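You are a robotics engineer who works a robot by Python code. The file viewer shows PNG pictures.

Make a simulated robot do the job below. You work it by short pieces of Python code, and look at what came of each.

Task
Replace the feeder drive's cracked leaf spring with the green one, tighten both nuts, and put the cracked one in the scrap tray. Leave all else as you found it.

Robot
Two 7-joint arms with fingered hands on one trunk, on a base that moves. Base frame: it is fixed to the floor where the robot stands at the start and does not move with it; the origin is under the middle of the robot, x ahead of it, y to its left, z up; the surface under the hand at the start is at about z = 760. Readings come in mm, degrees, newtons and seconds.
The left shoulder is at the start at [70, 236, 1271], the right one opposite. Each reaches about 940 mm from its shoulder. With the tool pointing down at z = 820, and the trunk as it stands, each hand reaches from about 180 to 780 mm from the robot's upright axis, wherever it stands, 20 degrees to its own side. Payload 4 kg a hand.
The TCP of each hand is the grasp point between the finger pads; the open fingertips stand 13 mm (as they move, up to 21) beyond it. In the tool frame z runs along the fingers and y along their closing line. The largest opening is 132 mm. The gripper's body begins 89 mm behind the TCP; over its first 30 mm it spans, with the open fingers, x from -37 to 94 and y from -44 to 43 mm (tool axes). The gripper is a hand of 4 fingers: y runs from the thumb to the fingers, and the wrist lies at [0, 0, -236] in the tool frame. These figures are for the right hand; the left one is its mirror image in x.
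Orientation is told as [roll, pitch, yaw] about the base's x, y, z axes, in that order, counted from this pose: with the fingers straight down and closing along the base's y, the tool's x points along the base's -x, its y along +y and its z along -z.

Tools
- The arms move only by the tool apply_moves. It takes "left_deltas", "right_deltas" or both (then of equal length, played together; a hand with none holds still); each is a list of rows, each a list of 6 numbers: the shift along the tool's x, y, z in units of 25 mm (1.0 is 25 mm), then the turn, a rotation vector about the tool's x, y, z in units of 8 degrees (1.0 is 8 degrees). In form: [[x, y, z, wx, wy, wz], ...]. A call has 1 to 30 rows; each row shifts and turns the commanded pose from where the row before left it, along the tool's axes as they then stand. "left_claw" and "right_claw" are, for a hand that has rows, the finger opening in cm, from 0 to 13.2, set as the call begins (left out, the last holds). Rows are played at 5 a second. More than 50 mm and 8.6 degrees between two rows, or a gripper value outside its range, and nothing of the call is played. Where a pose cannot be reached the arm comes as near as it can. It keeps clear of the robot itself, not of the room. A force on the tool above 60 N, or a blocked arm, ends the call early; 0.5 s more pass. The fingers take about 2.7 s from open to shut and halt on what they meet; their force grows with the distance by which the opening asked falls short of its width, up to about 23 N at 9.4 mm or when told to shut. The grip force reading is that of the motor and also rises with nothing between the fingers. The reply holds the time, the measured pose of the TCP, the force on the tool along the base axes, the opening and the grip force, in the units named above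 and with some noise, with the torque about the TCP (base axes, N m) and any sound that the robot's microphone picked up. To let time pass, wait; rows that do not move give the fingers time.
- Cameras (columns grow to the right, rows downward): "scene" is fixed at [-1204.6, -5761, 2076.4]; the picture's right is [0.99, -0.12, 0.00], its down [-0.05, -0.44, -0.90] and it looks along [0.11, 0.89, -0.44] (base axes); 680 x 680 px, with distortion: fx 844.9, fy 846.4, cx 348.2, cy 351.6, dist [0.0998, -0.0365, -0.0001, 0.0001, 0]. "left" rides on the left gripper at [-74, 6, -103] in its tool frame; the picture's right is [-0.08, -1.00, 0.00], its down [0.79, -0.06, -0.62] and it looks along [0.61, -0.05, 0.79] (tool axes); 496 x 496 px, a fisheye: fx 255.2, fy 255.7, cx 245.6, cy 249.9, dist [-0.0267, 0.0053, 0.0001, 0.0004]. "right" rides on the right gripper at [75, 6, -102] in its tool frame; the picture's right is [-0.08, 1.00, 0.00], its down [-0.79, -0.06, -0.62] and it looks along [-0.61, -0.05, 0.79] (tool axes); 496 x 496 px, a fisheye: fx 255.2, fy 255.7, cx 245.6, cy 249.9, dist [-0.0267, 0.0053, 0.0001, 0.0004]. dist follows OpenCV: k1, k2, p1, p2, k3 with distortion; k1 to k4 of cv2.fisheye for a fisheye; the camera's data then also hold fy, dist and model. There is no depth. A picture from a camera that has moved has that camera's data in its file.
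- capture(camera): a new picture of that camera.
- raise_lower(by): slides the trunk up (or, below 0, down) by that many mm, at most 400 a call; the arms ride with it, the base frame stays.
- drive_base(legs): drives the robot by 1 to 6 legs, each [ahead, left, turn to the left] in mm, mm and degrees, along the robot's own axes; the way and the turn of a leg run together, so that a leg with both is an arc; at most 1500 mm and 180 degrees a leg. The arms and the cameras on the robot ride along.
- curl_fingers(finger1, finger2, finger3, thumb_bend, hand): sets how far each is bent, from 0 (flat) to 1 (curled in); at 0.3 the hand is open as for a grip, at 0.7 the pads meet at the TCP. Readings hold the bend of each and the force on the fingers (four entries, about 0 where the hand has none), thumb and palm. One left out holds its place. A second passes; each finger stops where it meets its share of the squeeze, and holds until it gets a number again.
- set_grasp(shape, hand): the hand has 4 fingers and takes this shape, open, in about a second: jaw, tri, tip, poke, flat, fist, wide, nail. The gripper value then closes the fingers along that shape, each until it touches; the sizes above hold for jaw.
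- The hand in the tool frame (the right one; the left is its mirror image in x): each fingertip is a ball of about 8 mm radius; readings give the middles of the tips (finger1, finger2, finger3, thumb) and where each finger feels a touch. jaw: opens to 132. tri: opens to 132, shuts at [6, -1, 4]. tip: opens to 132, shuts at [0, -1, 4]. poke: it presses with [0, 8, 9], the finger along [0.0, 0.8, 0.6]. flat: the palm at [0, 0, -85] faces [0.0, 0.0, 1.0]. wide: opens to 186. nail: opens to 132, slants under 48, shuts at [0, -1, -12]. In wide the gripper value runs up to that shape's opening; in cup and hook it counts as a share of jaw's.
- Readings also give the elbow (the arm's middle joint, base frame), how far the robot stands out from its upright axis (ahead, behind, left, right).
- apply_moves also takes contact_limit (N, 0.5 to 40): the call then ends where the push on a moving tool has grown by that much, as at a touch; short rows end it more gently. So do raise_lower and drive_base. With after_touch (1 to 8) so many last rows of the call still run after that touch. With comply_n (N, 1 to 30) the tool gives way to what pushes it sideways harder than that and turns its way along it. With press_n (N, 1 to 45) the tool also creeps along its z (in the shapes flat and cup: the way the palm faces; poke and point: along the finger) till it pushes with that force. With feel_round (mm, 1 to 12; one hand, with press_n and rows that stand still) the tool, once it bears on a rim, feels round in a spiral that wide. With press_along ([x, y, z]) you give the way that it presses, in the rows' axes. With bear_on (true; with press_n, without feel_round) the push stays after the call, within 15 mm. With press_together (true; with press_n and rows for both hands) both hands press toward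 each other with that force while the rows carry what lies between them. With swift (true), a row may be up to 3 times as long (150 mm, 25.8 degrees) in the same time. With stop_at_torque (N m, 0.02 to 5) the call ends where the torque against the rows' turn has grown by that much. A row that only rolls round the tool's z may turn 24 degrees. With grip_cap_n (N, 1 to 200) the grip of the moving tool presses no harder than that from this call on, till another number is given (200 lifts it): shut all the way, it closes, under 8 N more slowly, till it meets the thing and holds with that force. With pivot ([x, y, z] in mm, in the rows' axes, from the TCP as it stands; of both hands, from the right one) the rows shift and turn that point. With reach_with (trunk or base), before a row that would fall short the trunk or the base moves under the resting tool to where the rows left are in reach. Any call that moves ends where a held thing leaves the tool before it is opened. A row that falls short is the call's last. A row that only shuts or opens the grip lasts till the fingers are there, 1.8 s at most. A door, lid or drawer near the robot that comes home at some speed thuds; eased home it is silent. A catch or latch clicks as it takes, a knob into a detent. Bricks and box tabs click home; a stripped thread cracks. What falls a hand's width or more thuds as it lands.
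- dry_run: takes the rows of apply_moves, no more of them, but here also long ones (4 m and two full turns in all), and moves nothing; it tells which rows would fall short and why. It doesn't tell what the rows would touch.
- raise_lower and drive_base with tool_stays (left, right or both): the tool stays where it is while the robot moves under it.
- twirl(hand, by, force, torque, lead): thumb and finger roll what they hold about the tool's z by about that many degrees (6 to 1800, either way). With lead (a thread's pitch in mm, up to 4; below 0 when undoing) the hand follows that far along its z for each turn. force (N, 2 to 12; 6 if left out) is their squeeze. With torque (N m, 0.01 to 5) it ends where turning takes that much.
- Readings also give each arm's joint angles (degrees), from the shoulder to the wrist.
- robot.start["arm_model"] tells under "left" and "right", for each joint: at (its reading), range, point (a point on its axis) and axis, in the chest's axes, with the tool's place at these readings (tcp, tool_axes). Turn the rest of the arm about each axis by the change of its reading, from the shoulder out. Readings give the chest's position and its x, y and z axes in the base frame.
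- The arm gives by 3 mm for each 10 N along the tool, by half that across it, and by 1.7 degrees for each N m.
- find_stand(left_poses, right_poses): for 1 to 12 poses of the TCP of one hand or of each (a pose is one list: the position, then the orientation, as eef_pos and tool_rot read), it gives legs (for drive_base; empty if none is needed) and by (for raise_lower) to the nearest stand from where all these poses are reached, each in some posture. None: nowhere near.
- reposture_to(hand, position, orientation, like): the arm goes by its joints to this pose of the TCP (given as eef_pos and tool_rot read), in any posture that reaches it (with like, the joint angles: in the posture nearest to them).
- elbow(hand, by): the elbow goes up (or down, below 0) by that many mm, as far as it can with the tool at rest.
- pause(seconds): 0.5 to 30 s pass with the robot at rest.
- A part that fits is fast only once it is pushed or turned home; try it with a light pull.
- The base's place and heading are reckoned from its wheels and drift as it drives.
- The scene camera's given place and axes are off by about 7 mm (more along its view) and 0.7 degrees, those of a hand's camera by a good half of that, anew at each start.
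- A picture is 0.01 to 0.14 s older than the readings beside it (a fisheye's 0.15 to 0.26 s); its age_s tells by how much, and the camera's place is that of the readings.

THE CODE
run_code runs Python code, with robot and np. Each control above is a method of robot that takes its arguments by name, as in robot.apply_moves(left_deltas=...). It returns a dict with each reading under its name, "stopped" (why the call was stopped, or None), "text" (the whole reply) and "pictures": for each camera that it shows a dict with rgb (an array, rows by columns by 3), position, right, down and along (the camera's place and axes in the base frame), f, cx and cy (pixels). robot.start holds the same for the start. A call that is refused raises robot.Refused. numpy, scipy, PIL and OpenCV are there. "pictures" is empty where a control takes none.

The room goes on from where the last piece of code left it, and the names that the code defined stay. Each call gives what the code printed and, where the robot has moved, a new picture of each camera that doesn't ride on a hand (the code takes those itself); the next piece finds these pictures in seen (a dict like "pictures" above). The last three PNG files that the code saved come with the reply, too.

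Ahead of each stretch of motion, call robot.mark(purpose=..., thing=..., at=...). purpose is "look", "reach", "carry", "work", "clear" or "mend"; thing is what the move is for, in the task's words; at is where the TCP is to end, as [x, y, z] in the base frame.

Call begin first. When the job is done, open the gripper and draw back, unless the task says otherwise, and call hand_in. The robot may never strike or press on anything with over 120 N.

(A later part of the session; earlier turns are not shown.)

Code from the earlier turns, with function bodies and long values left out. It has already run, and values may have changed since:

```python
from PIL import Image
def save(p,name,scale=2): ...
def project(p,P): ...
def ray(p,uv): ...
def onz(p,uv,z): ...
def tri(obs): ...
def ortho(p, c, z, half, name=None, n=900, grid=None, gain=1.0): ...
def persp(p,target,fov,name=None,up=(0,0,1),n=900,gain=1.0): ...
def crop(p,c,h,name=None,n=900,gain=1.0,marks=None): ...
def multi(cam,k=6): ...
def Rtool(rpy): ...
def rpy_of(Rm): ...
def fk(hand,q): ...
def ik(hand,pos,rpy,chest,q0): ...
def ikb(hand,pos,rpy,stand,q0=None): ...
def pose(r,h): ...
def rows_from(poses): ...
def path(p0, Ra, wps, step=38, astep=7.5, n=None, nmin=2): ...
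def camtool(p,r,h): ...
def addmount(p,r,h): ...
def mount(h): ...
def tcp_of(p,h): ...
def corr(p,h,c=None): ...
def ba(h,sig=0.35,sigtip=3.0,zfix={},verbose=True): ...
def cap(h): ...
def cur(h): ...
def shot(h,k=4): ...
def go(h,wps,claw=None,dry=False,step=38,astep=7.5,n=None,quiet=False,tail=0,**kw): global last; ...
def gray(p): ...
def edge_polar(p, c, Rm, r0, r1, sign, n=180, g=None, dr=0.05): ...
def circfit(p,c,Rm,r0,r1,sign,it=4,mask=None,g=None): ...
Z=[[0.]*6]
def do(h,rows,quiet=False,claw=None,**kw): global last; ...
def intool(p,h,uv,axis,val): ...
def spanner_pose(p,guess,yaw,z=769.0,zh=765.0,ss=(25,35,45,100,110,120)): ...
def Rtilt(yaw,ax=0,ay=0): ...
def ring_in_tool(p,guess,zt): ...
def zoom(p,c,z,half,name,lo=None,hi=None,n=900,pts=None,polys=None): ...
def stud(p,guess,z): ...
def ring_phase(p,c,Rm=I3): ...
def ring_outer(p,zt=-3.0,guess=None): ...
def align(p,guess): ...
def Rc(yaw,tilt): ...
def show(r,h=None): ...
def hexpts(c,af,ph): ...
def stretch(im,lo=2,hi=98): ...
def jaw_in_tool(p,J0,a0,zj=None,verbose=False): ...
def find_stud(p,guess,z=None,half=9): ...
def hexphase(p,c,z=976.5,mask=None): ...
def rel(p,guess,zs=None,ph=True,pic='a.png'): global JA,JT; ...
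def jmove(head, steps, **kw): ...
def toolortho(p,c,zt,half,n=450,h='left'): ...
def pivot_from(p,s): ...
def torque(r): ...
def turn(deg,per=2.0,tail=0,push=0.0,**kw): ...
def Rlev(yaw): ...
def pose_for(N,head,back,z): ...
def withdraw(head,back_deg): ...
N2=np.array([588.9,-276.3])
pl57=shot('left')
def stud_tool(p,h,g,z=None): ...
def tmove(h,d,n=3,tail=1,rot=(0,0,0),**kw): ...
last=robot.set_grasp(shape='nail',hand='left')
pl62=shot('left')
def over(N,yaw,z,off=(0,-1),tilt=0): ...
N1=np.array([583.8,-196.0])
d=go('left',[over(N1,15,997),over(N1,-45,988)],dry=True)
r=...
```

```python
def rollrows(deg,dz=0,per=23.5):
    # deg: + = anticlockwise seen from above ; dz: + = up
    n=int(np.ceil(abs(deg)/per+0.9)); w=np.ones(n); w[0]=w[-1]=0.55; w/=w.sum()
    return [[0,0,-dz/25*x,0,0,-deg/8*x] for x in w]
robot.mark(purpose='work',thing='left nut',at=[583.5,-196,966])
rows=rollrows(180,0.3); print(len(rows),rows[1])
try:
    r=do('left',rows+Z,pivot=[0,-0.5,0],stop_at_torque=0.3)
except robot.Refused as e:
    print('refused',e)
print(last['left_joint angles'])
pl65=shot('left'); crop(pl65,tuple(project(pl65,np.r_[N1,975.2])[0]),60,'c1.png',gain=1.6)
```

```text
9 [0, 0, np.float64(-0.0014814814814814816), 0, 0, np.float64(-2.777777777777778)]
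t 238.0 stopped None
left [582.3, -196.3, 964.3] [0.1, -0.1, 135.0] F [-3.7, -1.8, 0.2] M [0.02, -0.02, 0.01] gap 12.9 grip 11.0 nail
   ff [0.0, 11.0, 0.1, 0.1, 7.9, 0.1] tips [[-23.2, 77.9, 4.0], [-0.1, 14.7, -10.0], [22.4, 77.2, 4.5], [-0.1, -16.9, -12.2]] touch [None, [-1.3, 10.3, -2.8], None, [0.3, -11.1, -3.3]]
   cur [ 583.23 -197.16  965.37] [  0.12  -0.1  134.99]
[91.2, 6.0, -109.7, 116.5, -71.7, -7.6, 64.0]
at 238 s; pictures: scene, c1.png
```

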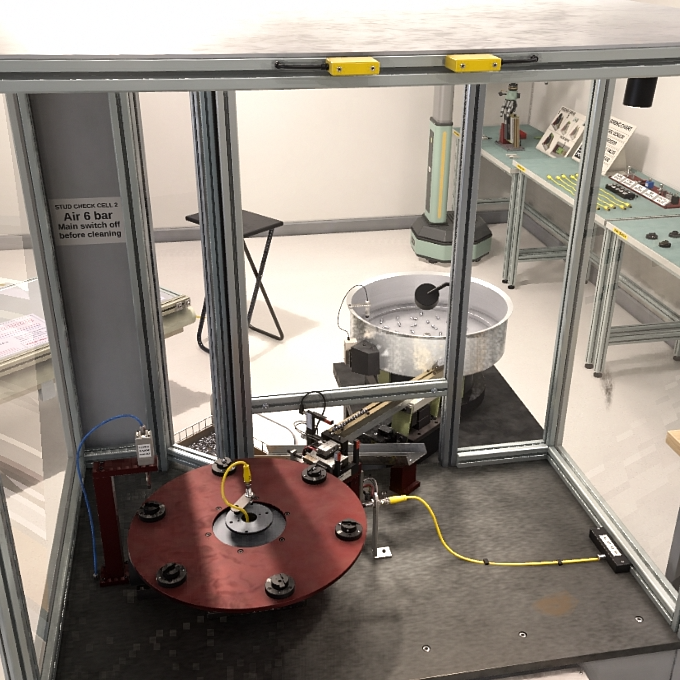

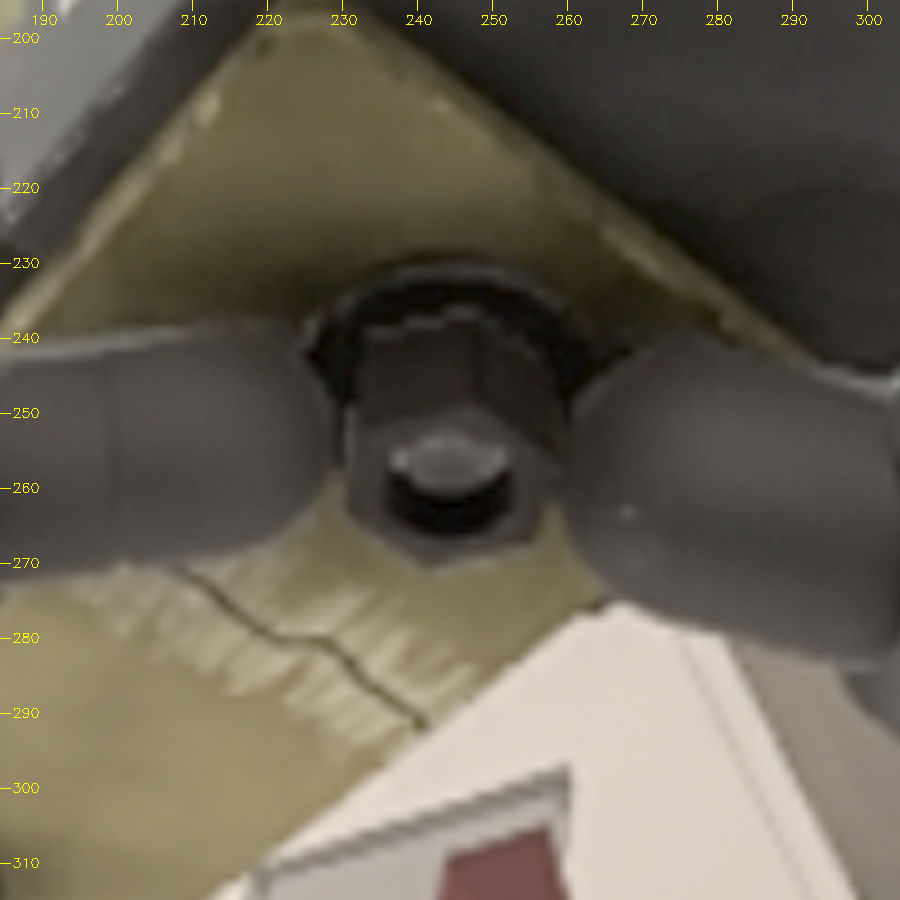

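```python
LOG=[]
def brief(r,h):
    tc=r.get(h+'_touch') or [None]*4
    print(' t',r['time_s'],r['stopped'],r[h+'_eef_pos'],r[h+'_tool_rot'][2],'F',r[h+'_contact_force'],'Mz',r[h+'_moment'][2],'gap',r[h+'_finger_gap'],'ff',r[h+'_finger forces'][1],r[h+'_finger forces'][4],tc[1],tc[3], 'X' if (tc[0] or tc[2]) else '')
    ex=[l for l in r['text'].split('\n') if not l.startswith(('left_','right_','time_s','trunk travel','robot x','stands out','chest ','stopped in','left joints allow','right joints allow'))]
    if ex: print('   >>',' | '.join(ex))
PV=[0,-0.5,0]
def stroke(h,deg,dz_fwd,dz_back=0,shut=0.85,opn=2.2,tq=0.25,back=None,shift=(0,0)):
    back=-deg if back is None else back
    rows=Z+rollrows(back,dz_back)
    rows=[list(x) for x in rows]; rows[-1][0]+=shift[0]/25; rows[-1][1]+=shift[1]/25
    r=do(h,rows,quiet=True,claw=opn,pivot=PV); brief(r,h)
    if r['stopped']: return r
    r=do(h,Z+rollrows(deg,dz_fwd)+Z*2,quiet=True,claw=shut,pivot=PV,stop_at_torque=tq); brief(r,h)
    p=shot(h,2); LOG.append((h,p,r)); return r
def strip(k,name='c1.png'):
    ims=[crop(p,(245,248),32,None,n=450,gain=1.8) for h,p,r in LOG[-k:]]
    while len(ims)%3: ims.append(np.zeros_like(ims[0]))
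    Image.fromarray(np.vstack([np.hstack(ims[i:i+3]) for i in range(0,len(ims),3)])).save(name)
LOG.append(('left',pl65,last))
r=stroke('left',225,0.6,dz_back=0)
if not r['stopped']: r=stroke('left',225,0.78)
print(r['left_joint angles']); strip(3)
```

```text
t 241.7 None [582.7, -196.3, 964.6] -90.4 F [0.0, 0.1, 0.1] Mz -0.01 gap 22.5 ff 0.0 0.0 None None 
 t 245.4 None [585.8, -197.1, 968.9] 135.0 F [0.1, -0.3, 0.5] Mz 0.02 gap 10.9 ff 4.9 4.3 [-2.1, 6.0, -10.0] [0.2, -7.9, -12.5] 
 t 249.3 None [584.3, -195.2, 968.8] -90.3 F [-0.9, 0.2, 0.4] Mz -0.01 gap 22.4 ff 0.1 0.0 None None 
 t 253.0 None [582.6, -196.1, 967.7] 134.9 F [1.5, -1.0, 2.6] Mz -0.02 gap 10.5 ff 3.6 4.7 [0.8, 4.8, -11.5] [-1.7, -7.9, -12.6] 
[92.0, 6.1, -108.9, 117.4, -72.3, -6.9, 64.8]
at 253 s; pictures: scene, c1.png
```

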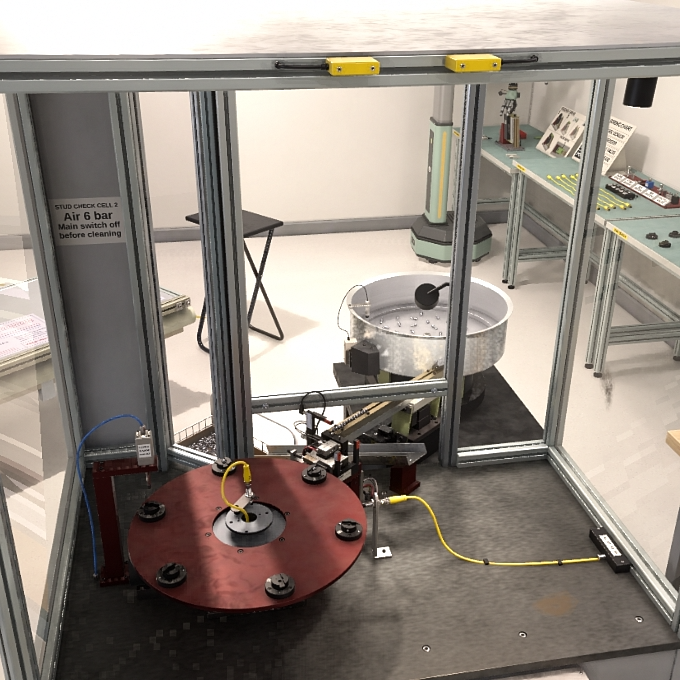

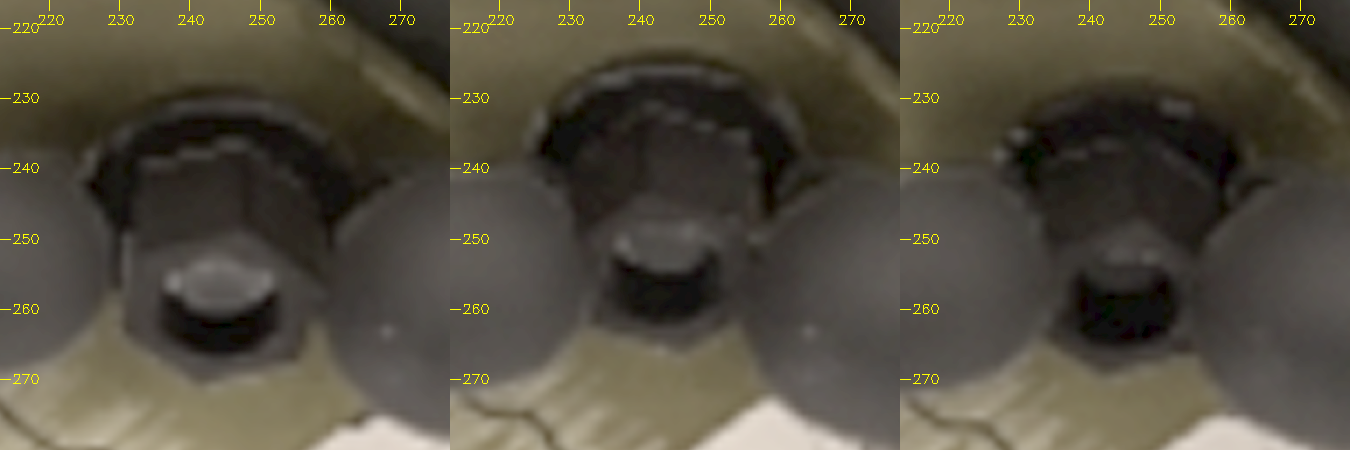

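```python
r=stroke('left',225,0.78,dz_back=-2.0)
for i in range(2):
    if not r['stopped']: r=stroke('left',225,0.78)
strip(3)
```

```text
t 256.9 None [584.9, -195.8, 966.2] -90.0 F [0.1, -0.5, -0.2] Mz 0.04 gap 21.8 ff 0.1 0.0 None None 
 t 260.5 None [583.7, -196.7, 966.9] 135.2 F [-1.5, 0.4, 1.5] Mz -0.02 gap 12.5 ff 10.2 9.1 [-0.1, 10.5, -2.4] [-0.6, -10.3, -4.0] 
 t 264.3 None [582.8, -195.4, 966.3] -90.1 F [-0.3, 1.3, -0.8] Mz 0.02 gap 22.5 ff 0.0 0.0 None None 
 t 267.9 None [583.5, -196.7, 967.3] 135.4 F [-0.2, -1.0, 2.4] Mz -0.02 gap 13.8 ff 10.8 10.5 [-1.1, 10.2, -3.4] [0.3, -10.7, -1.8] 
 t 271.6 None [585.4, -196.6, 968.4] -89.9 F [-0.3, -0.3, -0.4] Mz 0.0 gap 21.6 ff 0.0 0.1 None None 
 t 275.1 None [582.7, -197.4, 970.5] 135.4 F [-2.0, -0.1, 0.7] Mz -0.02 gap 13.0 ff 9.4 7.6 [0.5, 8.8, -3.8] [-0.6, -12.3, -2.8]
at 275 s; pictures: scene, c1.png
```

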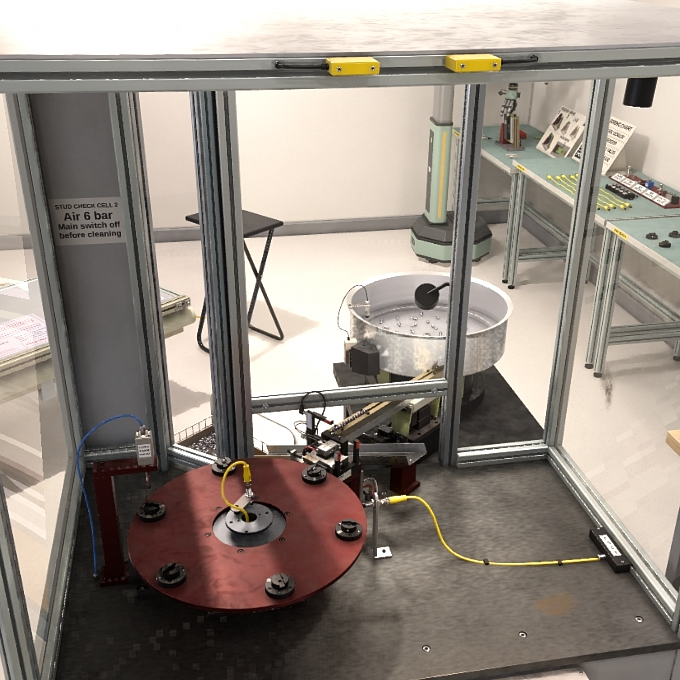

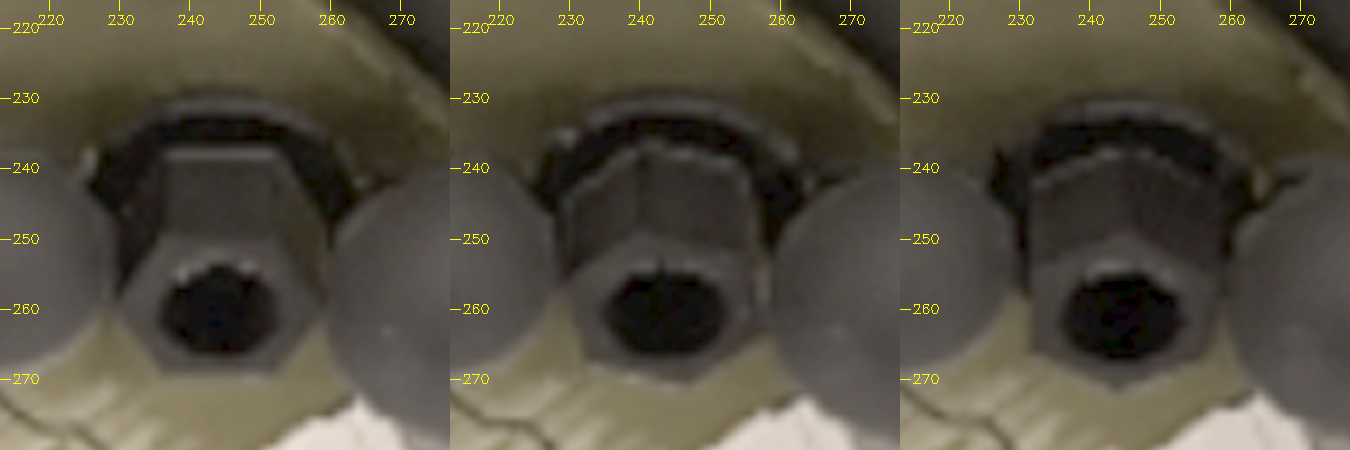

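```python
def stroke2(h,deg,dz_back,lead,pull,shut=0.85,opn=2.2,tq=0.25,back=None,shift=(0,0)):
    back=-deg if back is None else back
    if back:
        rows=[list(x) for x in Z+rollrows(back,dz_back)]; rows[-1][0]+=shift[0]/25; rows[-1][1]+=shift[1]/25
        r=do(h,rows,quiet=True,claw=opn,pivot=PV); brief(r,h)
        if r['stopped']: return r
    rows=[list(x) for x in Z+rollrows(deg,lead*deg/360)]; rows[-1][2]-=pull/25/2; rows[-2][2]-=pull/25/2
    r=do(h,rows+Z*3,quiet=True,claw=shut,pivot=PV,stop_at_torque=tq); brief(r,h)
    p=shot(h,2); LOG.append((h,p,r)); return r
r=stroke2('left',225,-0.3,1.25,1.4)
k=1
while k<3 and not r['stopped'] and r['left_contact_force'][2]<-1.2:
    r=stroke2('left',225,-1.4,1.25,1.4); k+=1
strip(3)
```

```text
t 279.6 None [583.1, -195.7, 968.7] -89.9 F [-0.1, 0.0, 0.4] Mz 0.0 gap 21.7 ff 0.0 0.0 None None 
 t 283.1 None [582.6, -197.2, 969.7] 135.0 F [-0.7, 1.9, -0.3] Mz 0.03 gap 12.0 ff 7.2 8.6 [1.0, 9.6, -2.7] [0.3, -12.3, -2.8]
at 283 s; pictures: scene, c1.png
```

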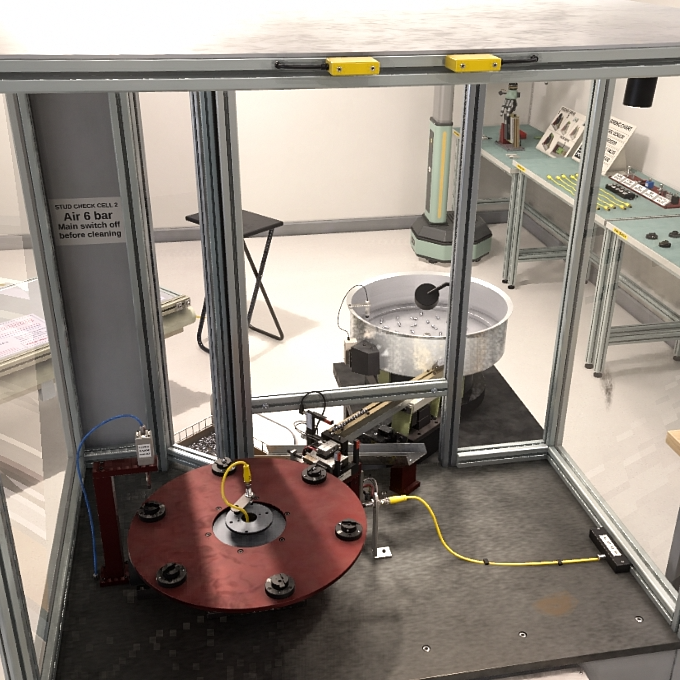

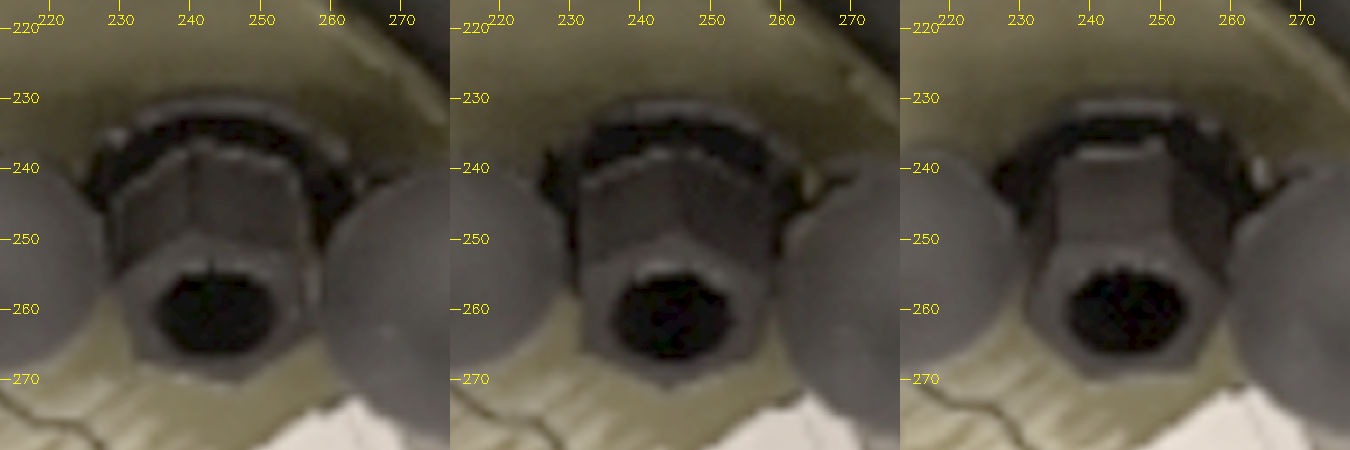

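```python
r=do('left',[[0,0,-2.0/25,0,0,0]]+Z*3,quiet=True); brief(r,'left')
LOG.append(('left',shot('left',2),r)); strip(3)
```

```text
t 284.0 None [582.6, -197.7, 973.6] 134.9 F [0.3, 0.0, 0.2] Mz -0.01 gap 12.1 ff 7.5 7.6 [-0.6, 9.3, -3.4] [-0.1, -12.0, -2.6]
at 284 s; pictures: scene, c1.png
```

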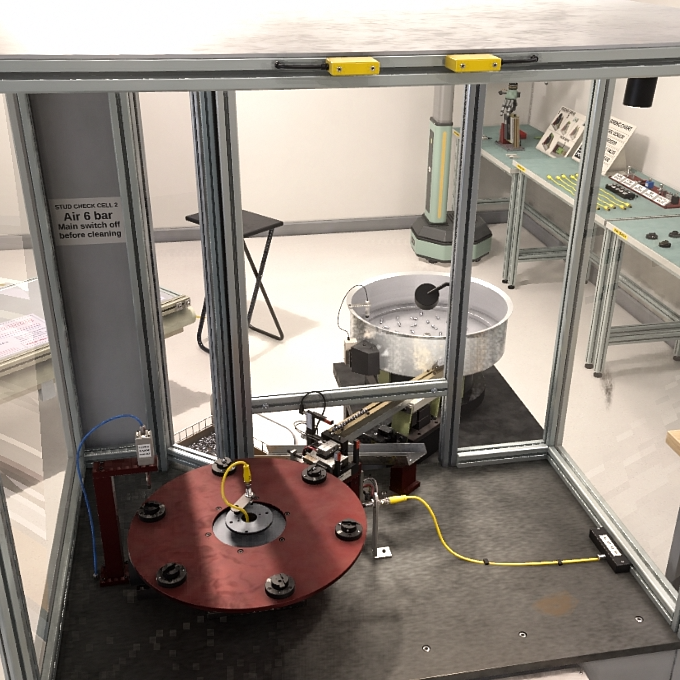

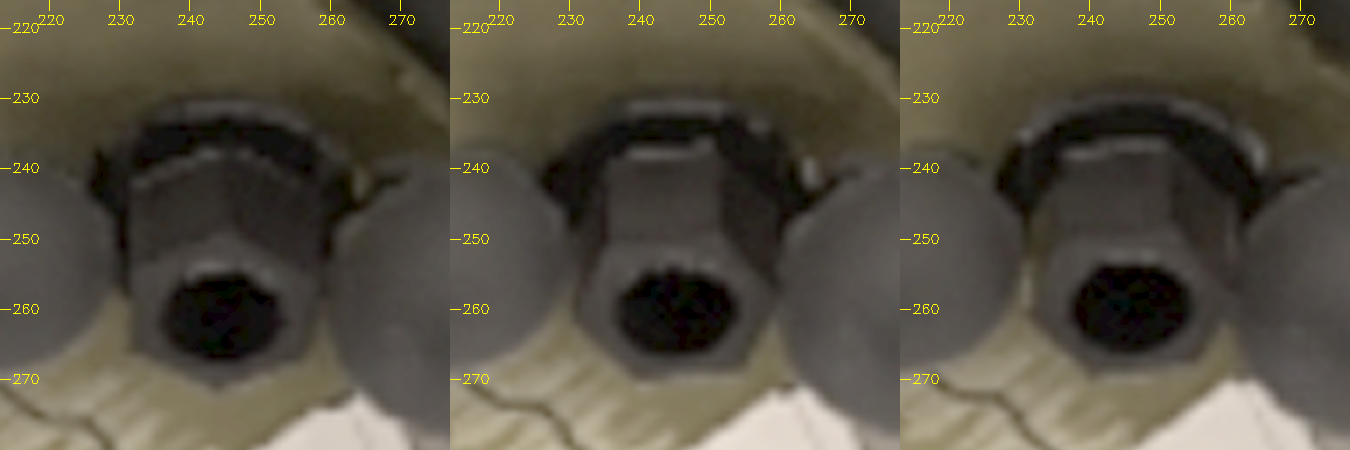

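```python
print(last['left_bend'],last['left_fingertips'])
ZFREE=969.0
robot.mark(purpose='carry',thing='left nut',at=[775,-130,761])
t,Rm=cur('left')
r=do('left',[[0,0,-3/25,0,0,0],[0,0,-6/25,0,0,0],[0,0,-9/25,0,0,0],[0,0,-10/25,0,0,0]],quiet=True); brief(r,'left')
if not r['stopped'] and r['left_finger forces'][1]>3:
    Rp=Rtilt(125,-9)
    r=go('left',[((650,-175,1008),Rtilt(132,-2)),((745,-140,960),Rtilt(128,-6)),((775,-130,850),Rp),((775,-130,778),Rp)],step=26,tail=2)
    pl66=shot('left'); save(pl66,'l.png')
```

```text
[0.26, 0.72, 0.27, 0.55] [[-23.4, 77.7, 4.2], [-0.1, 13.9, -10.0], [22.1, 77.8, 2.5], [-0.1, -17.6, -12.2]]
 t 285.2 None [582.3, -196.5, 1002.0] 134.9 F [0.3, 0.5, 0.5] Mz 0.02 gap 12.1 ff 7.8 7.7 [0.2, 8.8, -2.4] [-0.7, -12.3, -2.7] 
t 289.1 stopped None
left [773.2, -131.2, 777.4] [9.2, 0.1, 125.4] F [1.0, -0.7, 0.2] M [0.01, -0.02, 0.02] gap 12.1 grip 8.1 nail
   ff [0.0, 7.6, 0.1, 0.0, 7.7, 0.0] tips [[-23.4, 77.7, 4.2], [-0.1, 13.9, -10.0], [22.1, 77.8, 2.5], [-0.1, -17.6, -12.2]] touch [None, [0.4, 8.6, -3.0], None, [-0.2, -12.2, -3.0]]
   cur [ 773.   -129.62  776.15] [  9.12   0.02 125.36]
at 289 s; pictures: scene, l.png
```

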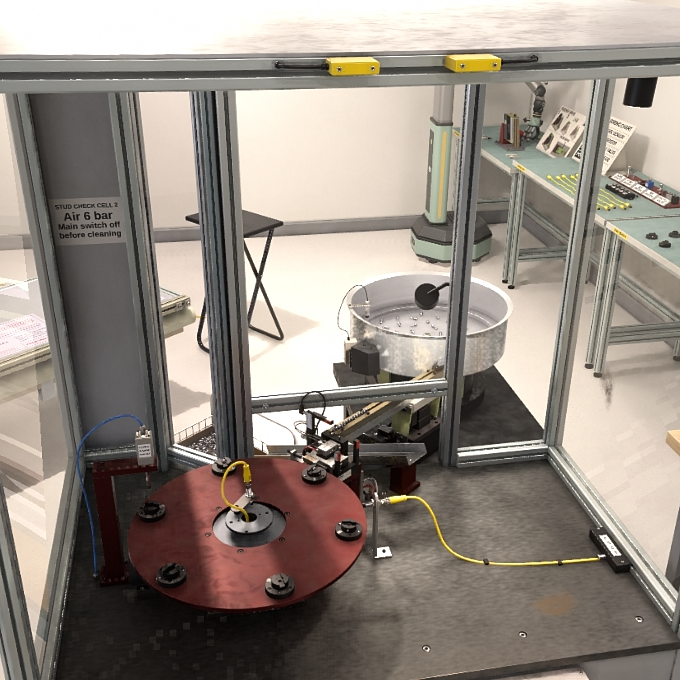

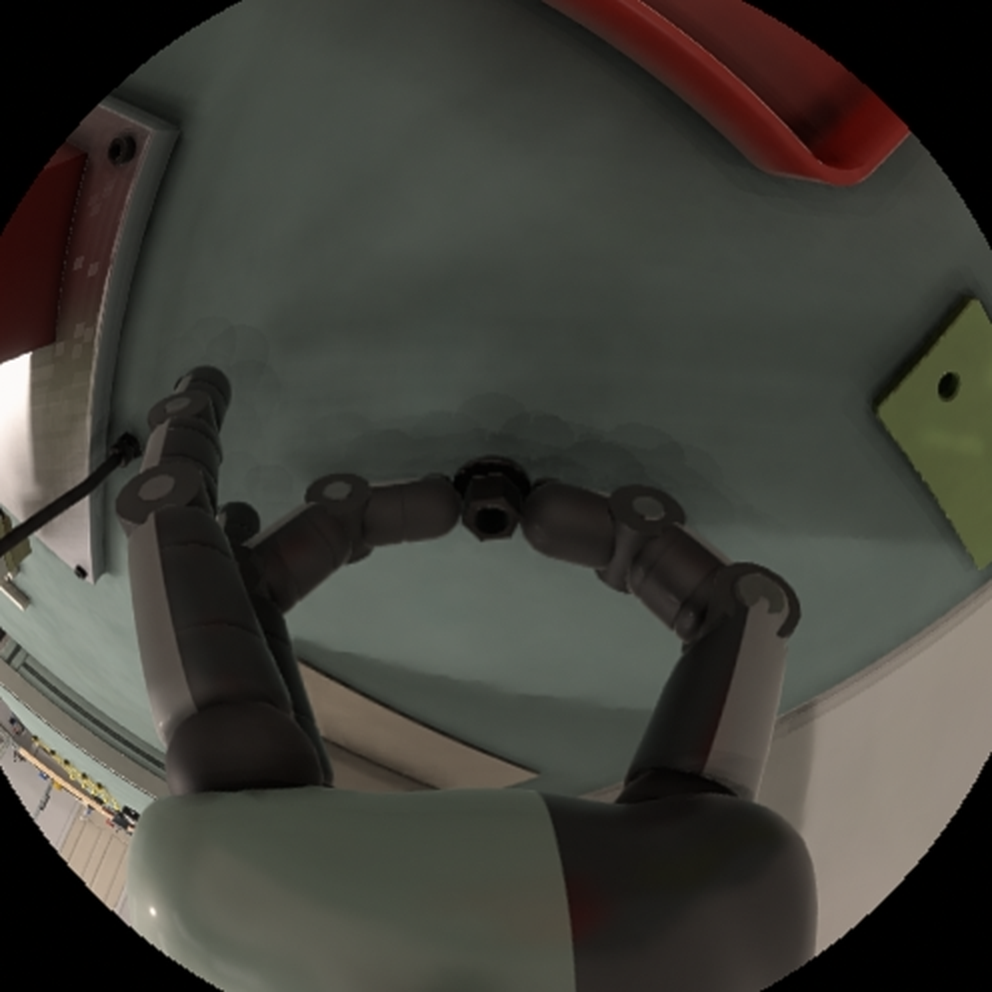

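```python
def wmove(h,d,n=3,tail=1,**kw):
    t,Rm=cur(h); return tmove(h,Rm.T@np.array(d,float),n=n,tail=tail,**kw)
r=wmove('left',(0,0,-19),n=7,tail=1,contact_limit=2.5)
pl67=shot('left'); crop(pl67,(245,248),70,'c1.png',gain=1.8);
```

```text
t 291.1 stopped stopped in row 7 (left hand): the force on the tool changed by as much as was asked; the commanded pose now lies on the row's line, as far along as the tool got
left [775.2, -130.7, 759.9] [9.2, 0.0, 124.9] F [0.0, 0.1, 0.0] M [0.0, -0.02, 0.02] gap 12.1 grip 9.6 nail
   ff [0.0, 7.8, 0.0, 0.0, 7.8, 0.0] tips [[-23.4, 77.7, 4.2], [-0.1, 13.9, -10.0], [22.1, 77.8, 2.5], [-0.1, -16.6, -12.7]] touch [None, [0.2, 9.4, -2.4], None, [-0.2, -11.4, -4.0]]
   cur [ 775.23 -131.11  759.45] [  9.14   0.01 124.89]
at 291 s; pictures: scene, c1.png
```

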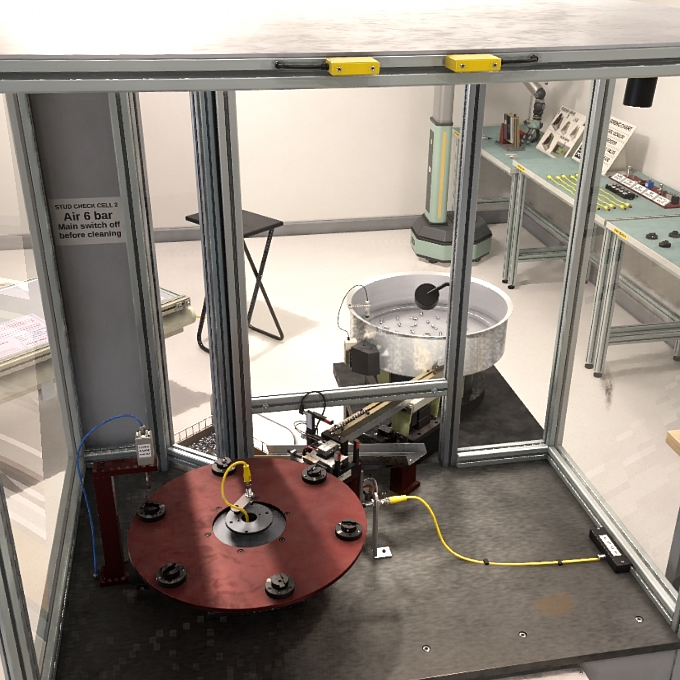

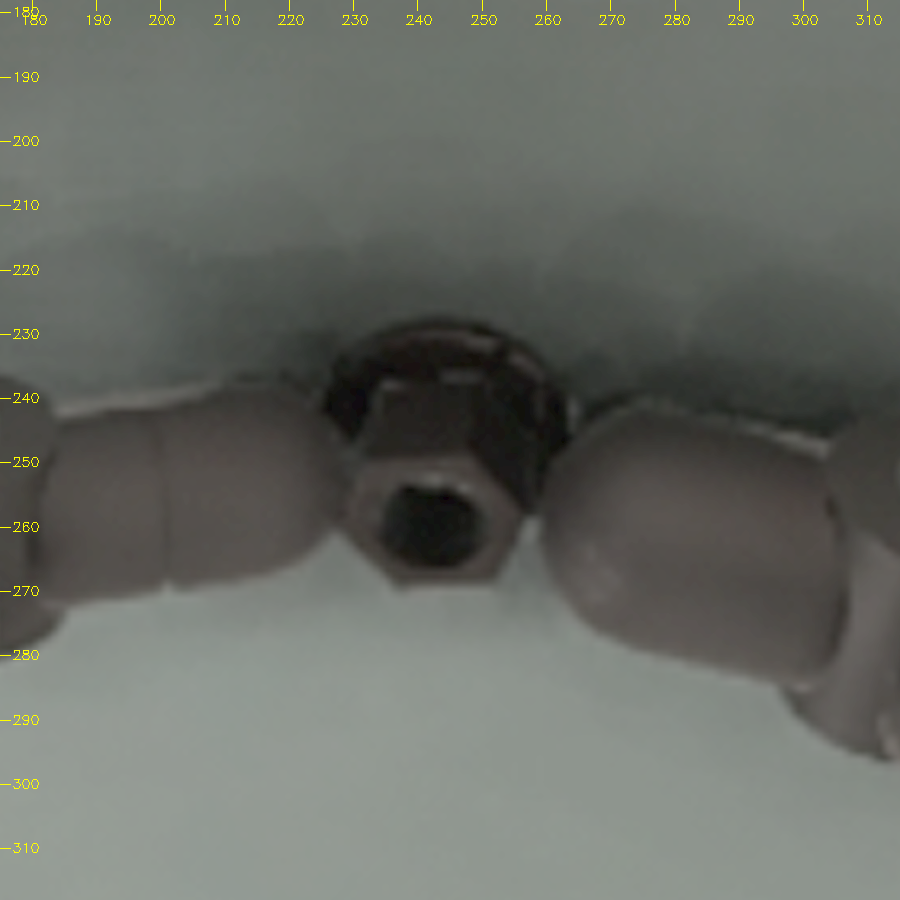

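```python
robot.mark(purpose='clear',thing='left nut',at=[775,-125,850])
t,Rm=cur('left'); up=Rm.T@np.array([0,0,1.])
rows=[list(np.r_[up*d/25,0,0,0]) for d in (0.3,0.7,1,3,8,10)]
r=do('left',rows,claw=2.8,quiet=True); brief(r,'left')
r=go('left',[((778,-115,860),Rtilt(115,-2))],claw=5.4,tail=3)
pl68=shot('left'); save(pl68,'l.png')
ortho(pl68,(775,-130),773.8,25,'a.png',grid=5,gain=1.8)
ortho(pl68,(886,-6),764.4,70,'b.png',grid=10,gain=1.3);
```

```text
t 293.7 None [774.8, -131.6, 787.0] 124.9 F [0.4, -1.1, 0.1] Mz -0.01 gap 27.7 ff 0.1 0.2 None None 
t 295.2 stopped None
left [778.3, -113.6, 858.5] [2.1, -0.1, 115.2] F [-0.4, 0.0, -0.1] M [0.0, -0.02, 0.03] gap 52.5 grip 0.0 nail
   ff [0.0, 0.0, 0.0, 0.0, 0.1, 0.0] tips [[-23.0, 103.0, -11.9], [-0.5, 35.2, -7.6], [22.9, 102.7, -11.4], [-0.1, -36.1, -7.9]] touch None
   cur [ 777.08 -114.11  857.7 ] [  2.12  -0.09 115.13]
at 295 s; pictures: scene, l.png, a.png, b.png
```

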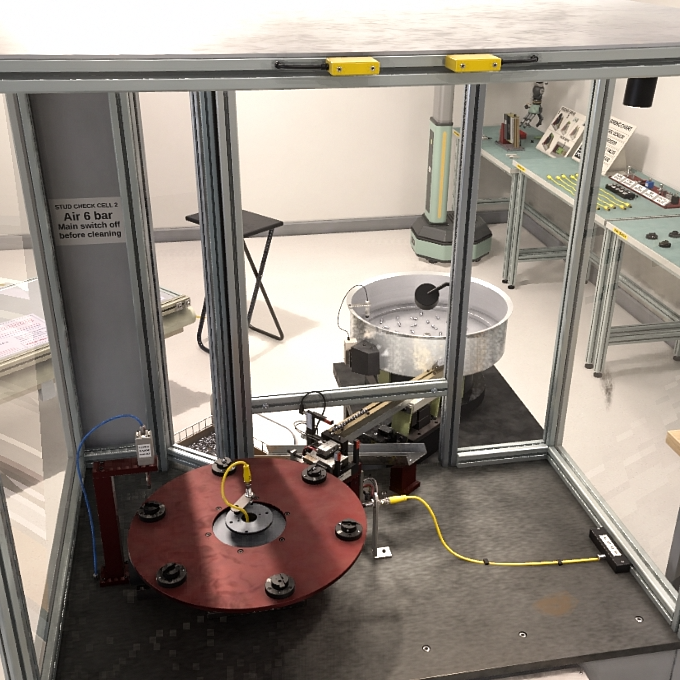

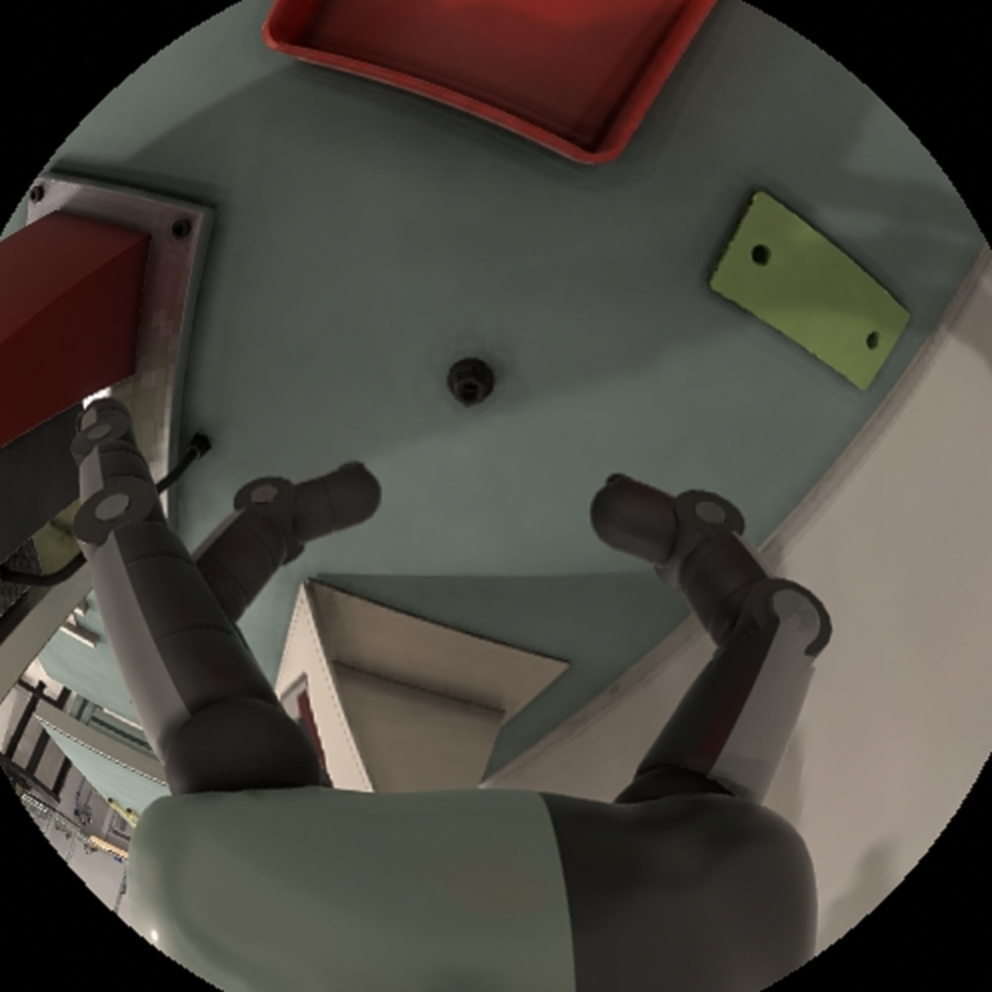

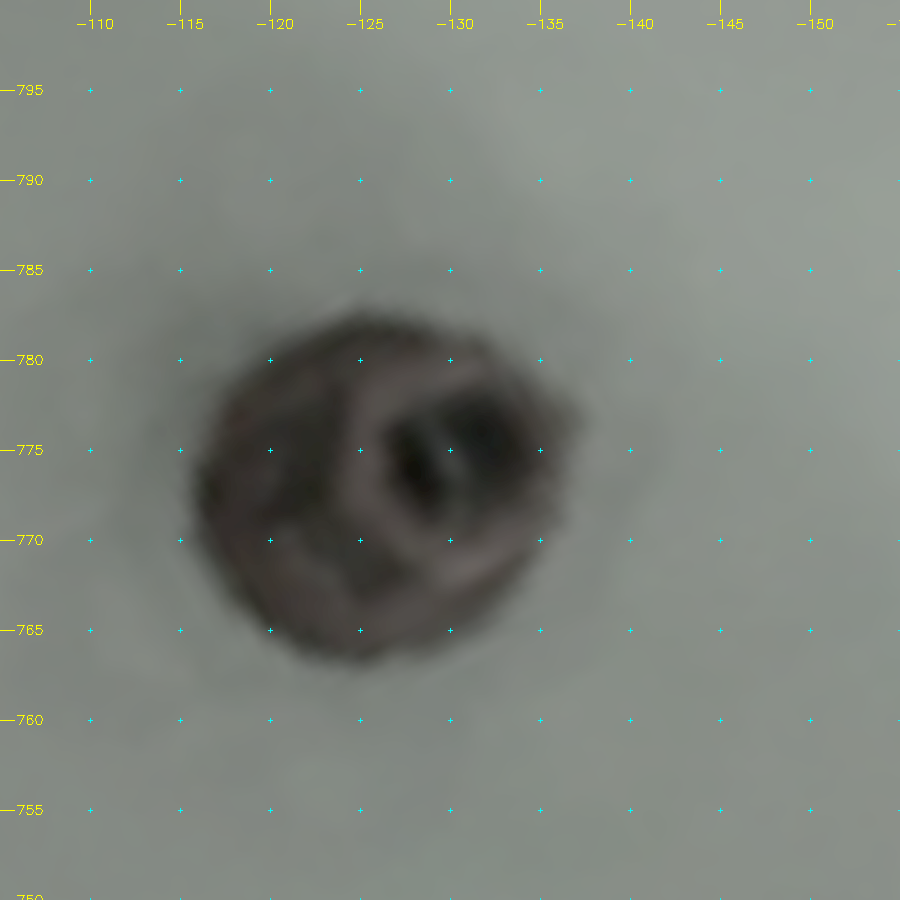

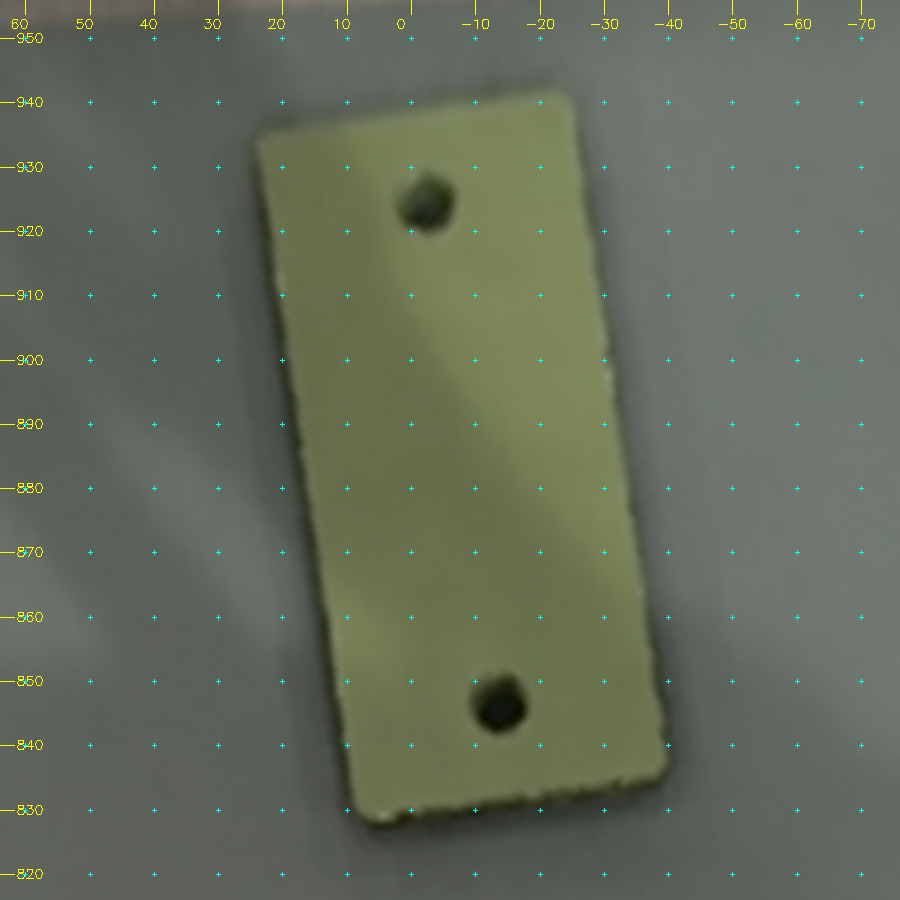

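```python
NB=np.array([775,-130.5]); GH=np.array([[846.5,-13.7],[924.3,-2.4]])
stand=(241.9,-180.8,-0.1,last['chest position'][2]); print(stand)
q0=[86,25,-99,120,-80,-10,15]
for pos,yw in [((580,-345,1085),75),((589,-276,990),58),((589,-276,962),58),((589,-276,962),164),((589,-276,962),270)]:
    q,e,el=ikb('right',pos,(0,0,yw),stand,q0); print(pos,yw,q.round(0),round(e,2),el.round(0)); q0=q
```

```text
(241.9, -180.8, -0.1, 1369.9)
(580, -345, 1085) 75 [102.  43. -96. 142. -84.   7.  25.] 0.0 [ 343. -446. 1425.]
(589, -276, 990) 58 [  89.   27. -104.  130.  -79.   -9.   44.] 0.0 [ 393. -366. 1360.]
(589, -276, 962) 58 [  86.   27. -106.  127.  -77.  -13.   41.] 0.0 [ 393. -364. 1341.]
(589, -276, 962) 164 [  91.   25. -112.  128.  -72.  -12.  -64.] 0.02 [ 398. -356. 1368.]
(589, -276, 962) 270 [  97.   23. -119.  128.  -65.  -10. -169.] 0.02 [ 401. -342. 1398.]
at 295 s; pictures: none, as the robot has not moved
```

```python
q,e,el=ikb('right',(605,-365,1065),(0,0,62),stand,[86,25,-99,120,-80,-10,40]); print(q.round(0),e)
robot.mark(purpose='reach',thing='right nut',at=[589,-276,962])
try:
    last=r=robot.reposture_to(hand='right',position=[605,-365,1065],orientation=[0,0,62],like=[float(x) for x in q])
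    show(r); print(r['right_joint angles'],r['right_elbow'])
    last=robot.set_grasp(shape='nail',hand='right'); show(last,'right')
    pr69=shot('right'); save(pr69,'r.png')
except robot.Refused as e: print('refused',e)
```

```text
[ 99.  46. -99. 137. -84.   3.  29.] 0.0041464731627578084
t 301.1 stopped None
left [778.2, -113.5, 858.3] [2.1, -0.1, 115.2] F [0.1, 0.4, -0.2] M [0.02, 0.03, -0.02] gap 52.5 grip 0.1 nail
   ff [0.1, 0.0, 0.1, 0.1, 0.0, 0.0] tips [[-23.0, 103.0, -11.9], [-0.5, 35.2, -7.6], [22.9, 102.7, -11.4], [-0.1, -36.1, -7.9]] touch None
right [605.2, -365.0, 1065.0] [0.4, -0.1, 62.0] F [-0.4, -0.3, -0.8] M [0.03, -0.01, 0.01] gap 132.1 grip 0.0 jaw
   ff [0.0, 0.0, 0.1, 0.0, 0.0, 0.1] tips [[23.1, 74.7, 5.0], [-0.6, 73.9, 5.3], [-22.2, 74.7, 5.2], [-0.1, -75.2, 4.5]] touch None
[109.4, 44.3, -109.6, 138.3, -75.7, 5.0, 30.3] [572.1, -640.7, 1448.1]
t 302.0 stopped None
right [605.2, -365.0, 1065.0] [0.4, -0.1, 62.0] F [-0.7, 0.7, -0.4] M [0.0, 0.03, 0.02] gap 132.2 grip 0.1 nail
   ff [0.0, 0.0, 0.0, 0.0, 0.0, 0.1] tips [[23.4, 100.5, -10.8], [-0.6, 73.9, 5.3], [-22.9, 100.7, -10.6], [0.3, -75.3, 4.8]] touch None
at 302 s; pictures: scene, r.png
```

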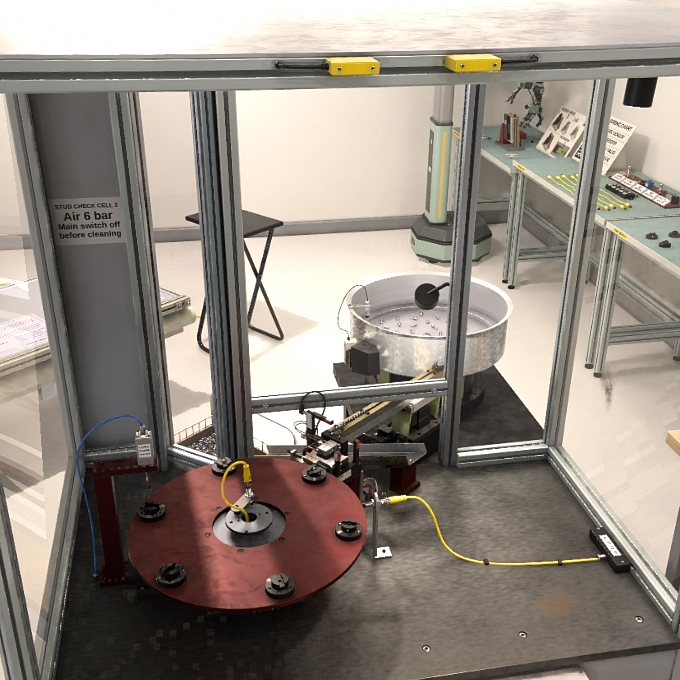

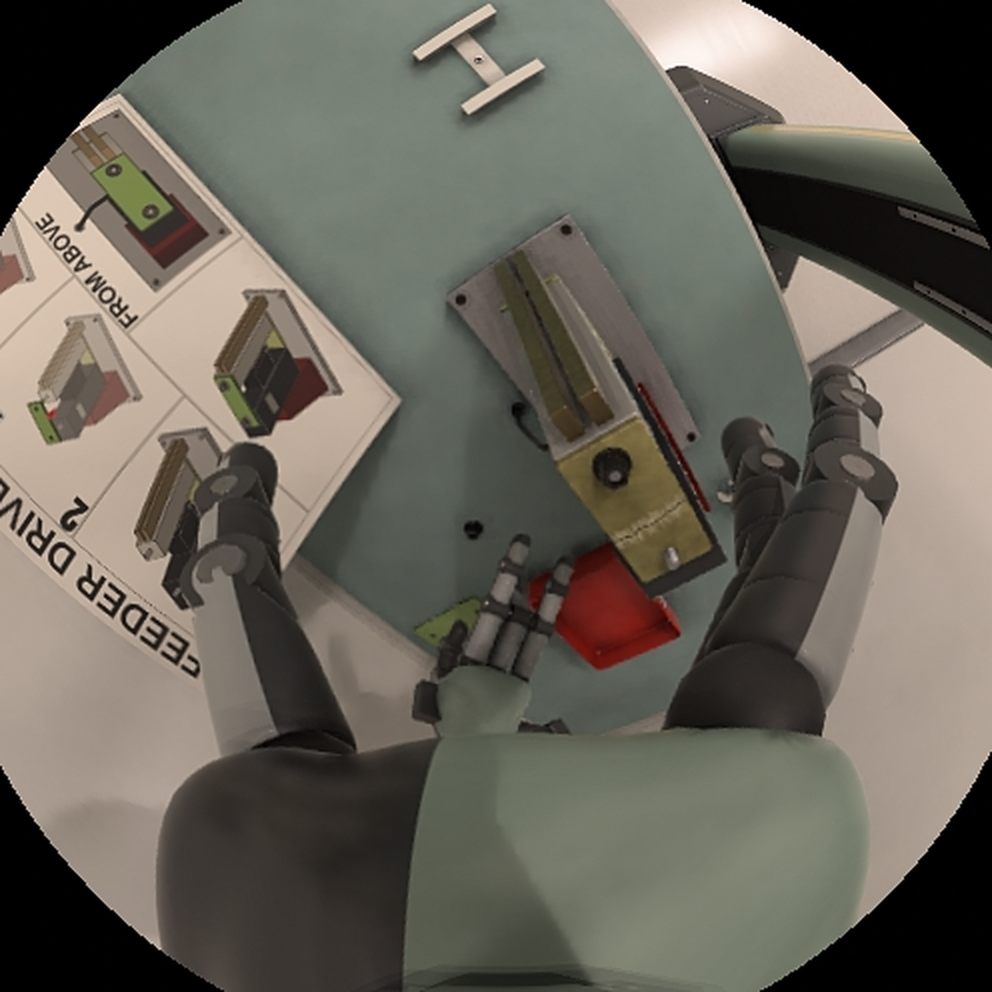

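```python
def go2(wl,wr,cl=None,cr=None,dry=False,step=38,astep=7.5,tail=0,quiet=False,**kw):
    global last
    pL,RL=cur('left'); pR,RR=cur('right')
    n=max(len(path(pL,RL,wl,step,astep)),len(path(pR,RR,wr,step,astep)))
    a=dict(left_deltas=path(pL,RL,wl,step,astep,n)+[[0.]*6]*tail,right_deltas=path(pR,RR,wr,step,astep,n)+[[0.]*6]*tail)
    if dry:
        d=robot.dry_run(**a); print(n,'rows',d['text']); return d
    if cl is not None: a['left_claw']=cl
    if cr is not None: a['right_claw']=cr
    r=robot.apply_moves(**a,**kw); last=r
    if not quiet: show(r)
    return r
N2=np.array([589.2,-275.6])
wl=[((745,-75,985),(0,0,105)),((600,-30,1045),(0,0,94))]; wr=[((593,-300,1030),(0,0,60)),over(N2,59,994)]
d=go2(wl,wr,dry=True,step=30)
if 'every row' in d['text']:
    r=go2(wl,wr,cr=2.4,step=30,tail=3)
    pr70=shot('right'); pl70=shot('left'); save(pr70,'r.png'); save(pl70,'l.png')
    print(stud_tool(pr70,'right',N2)); print(stud_tool(pl70,'left',N1))
    crop(pr70,(247,240),60,'c1.png',gain=1.6)
```

```text
13 rows every row is in reach
left fingertips at the last pose, as now bent (base frame): [[495.0, -13.0, 1056.0], [565.0, -31.0, 1051.0], [498.0, -58.0, 1056.0], [635.0, -26.0, 1054.0]]
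right fingertips at the last pose, as now bent (base frame): [[491.0, -244.0, 1003.0], [526.0, -238.0, 987.0], [514.0, -204.0, 1003.0], [654.0, -315.0, 989.0]]
t 305.8 stopped None
left [601.3, -28.6, 1044.0] [-0.1, 0.4, 94.1] F [0.2, 0.1, -0.4] M [-0.03, 0.02, 0.0] gap 52.5 grip 0.0 nail
   ff [0.0, 0.0, 0.0, 0.0, 0.1, 0.0] tips [[-23.0, 103.0, -11.9], [-0.5, 35.2, -7.6], [22.9, 102.7, -11.4], [-0.1, -36.1, -7.9]] touch None
right [588.2, -274.1, 992.8] [-0.2, 0.2, 59.0] F [0.2, 0.2, 0.4] M [0.0, 0.0, -0.04] gap 23.8 grip 0.1 nail
   ff [0.1, 0.1, 0.0, 0.0, 0.0, 0.0] tips [[23.5, 102.8, -13.1], [0.0, 20.0, -11.3], [-22.4, 102.9, -13.5], [0.4, -22.3, -12.0]] touch None
(array([ 6.7 ,  0.33, 18.78]), array([ 586.32, -279.77,  975.2 ]), np.float64(2.8984633573088807), array([ 590.03, -274.09,  993.95]))
(array([165.46,  29.4 ,  69.71]), array([ 585.07, -196.54,  975.2 ]), np.float64(3.0699556750624244), array([ 601.79,  -28.84, 1043.76]))
at 306 s; pictures: scene, r.png, l.png, c1.png
```

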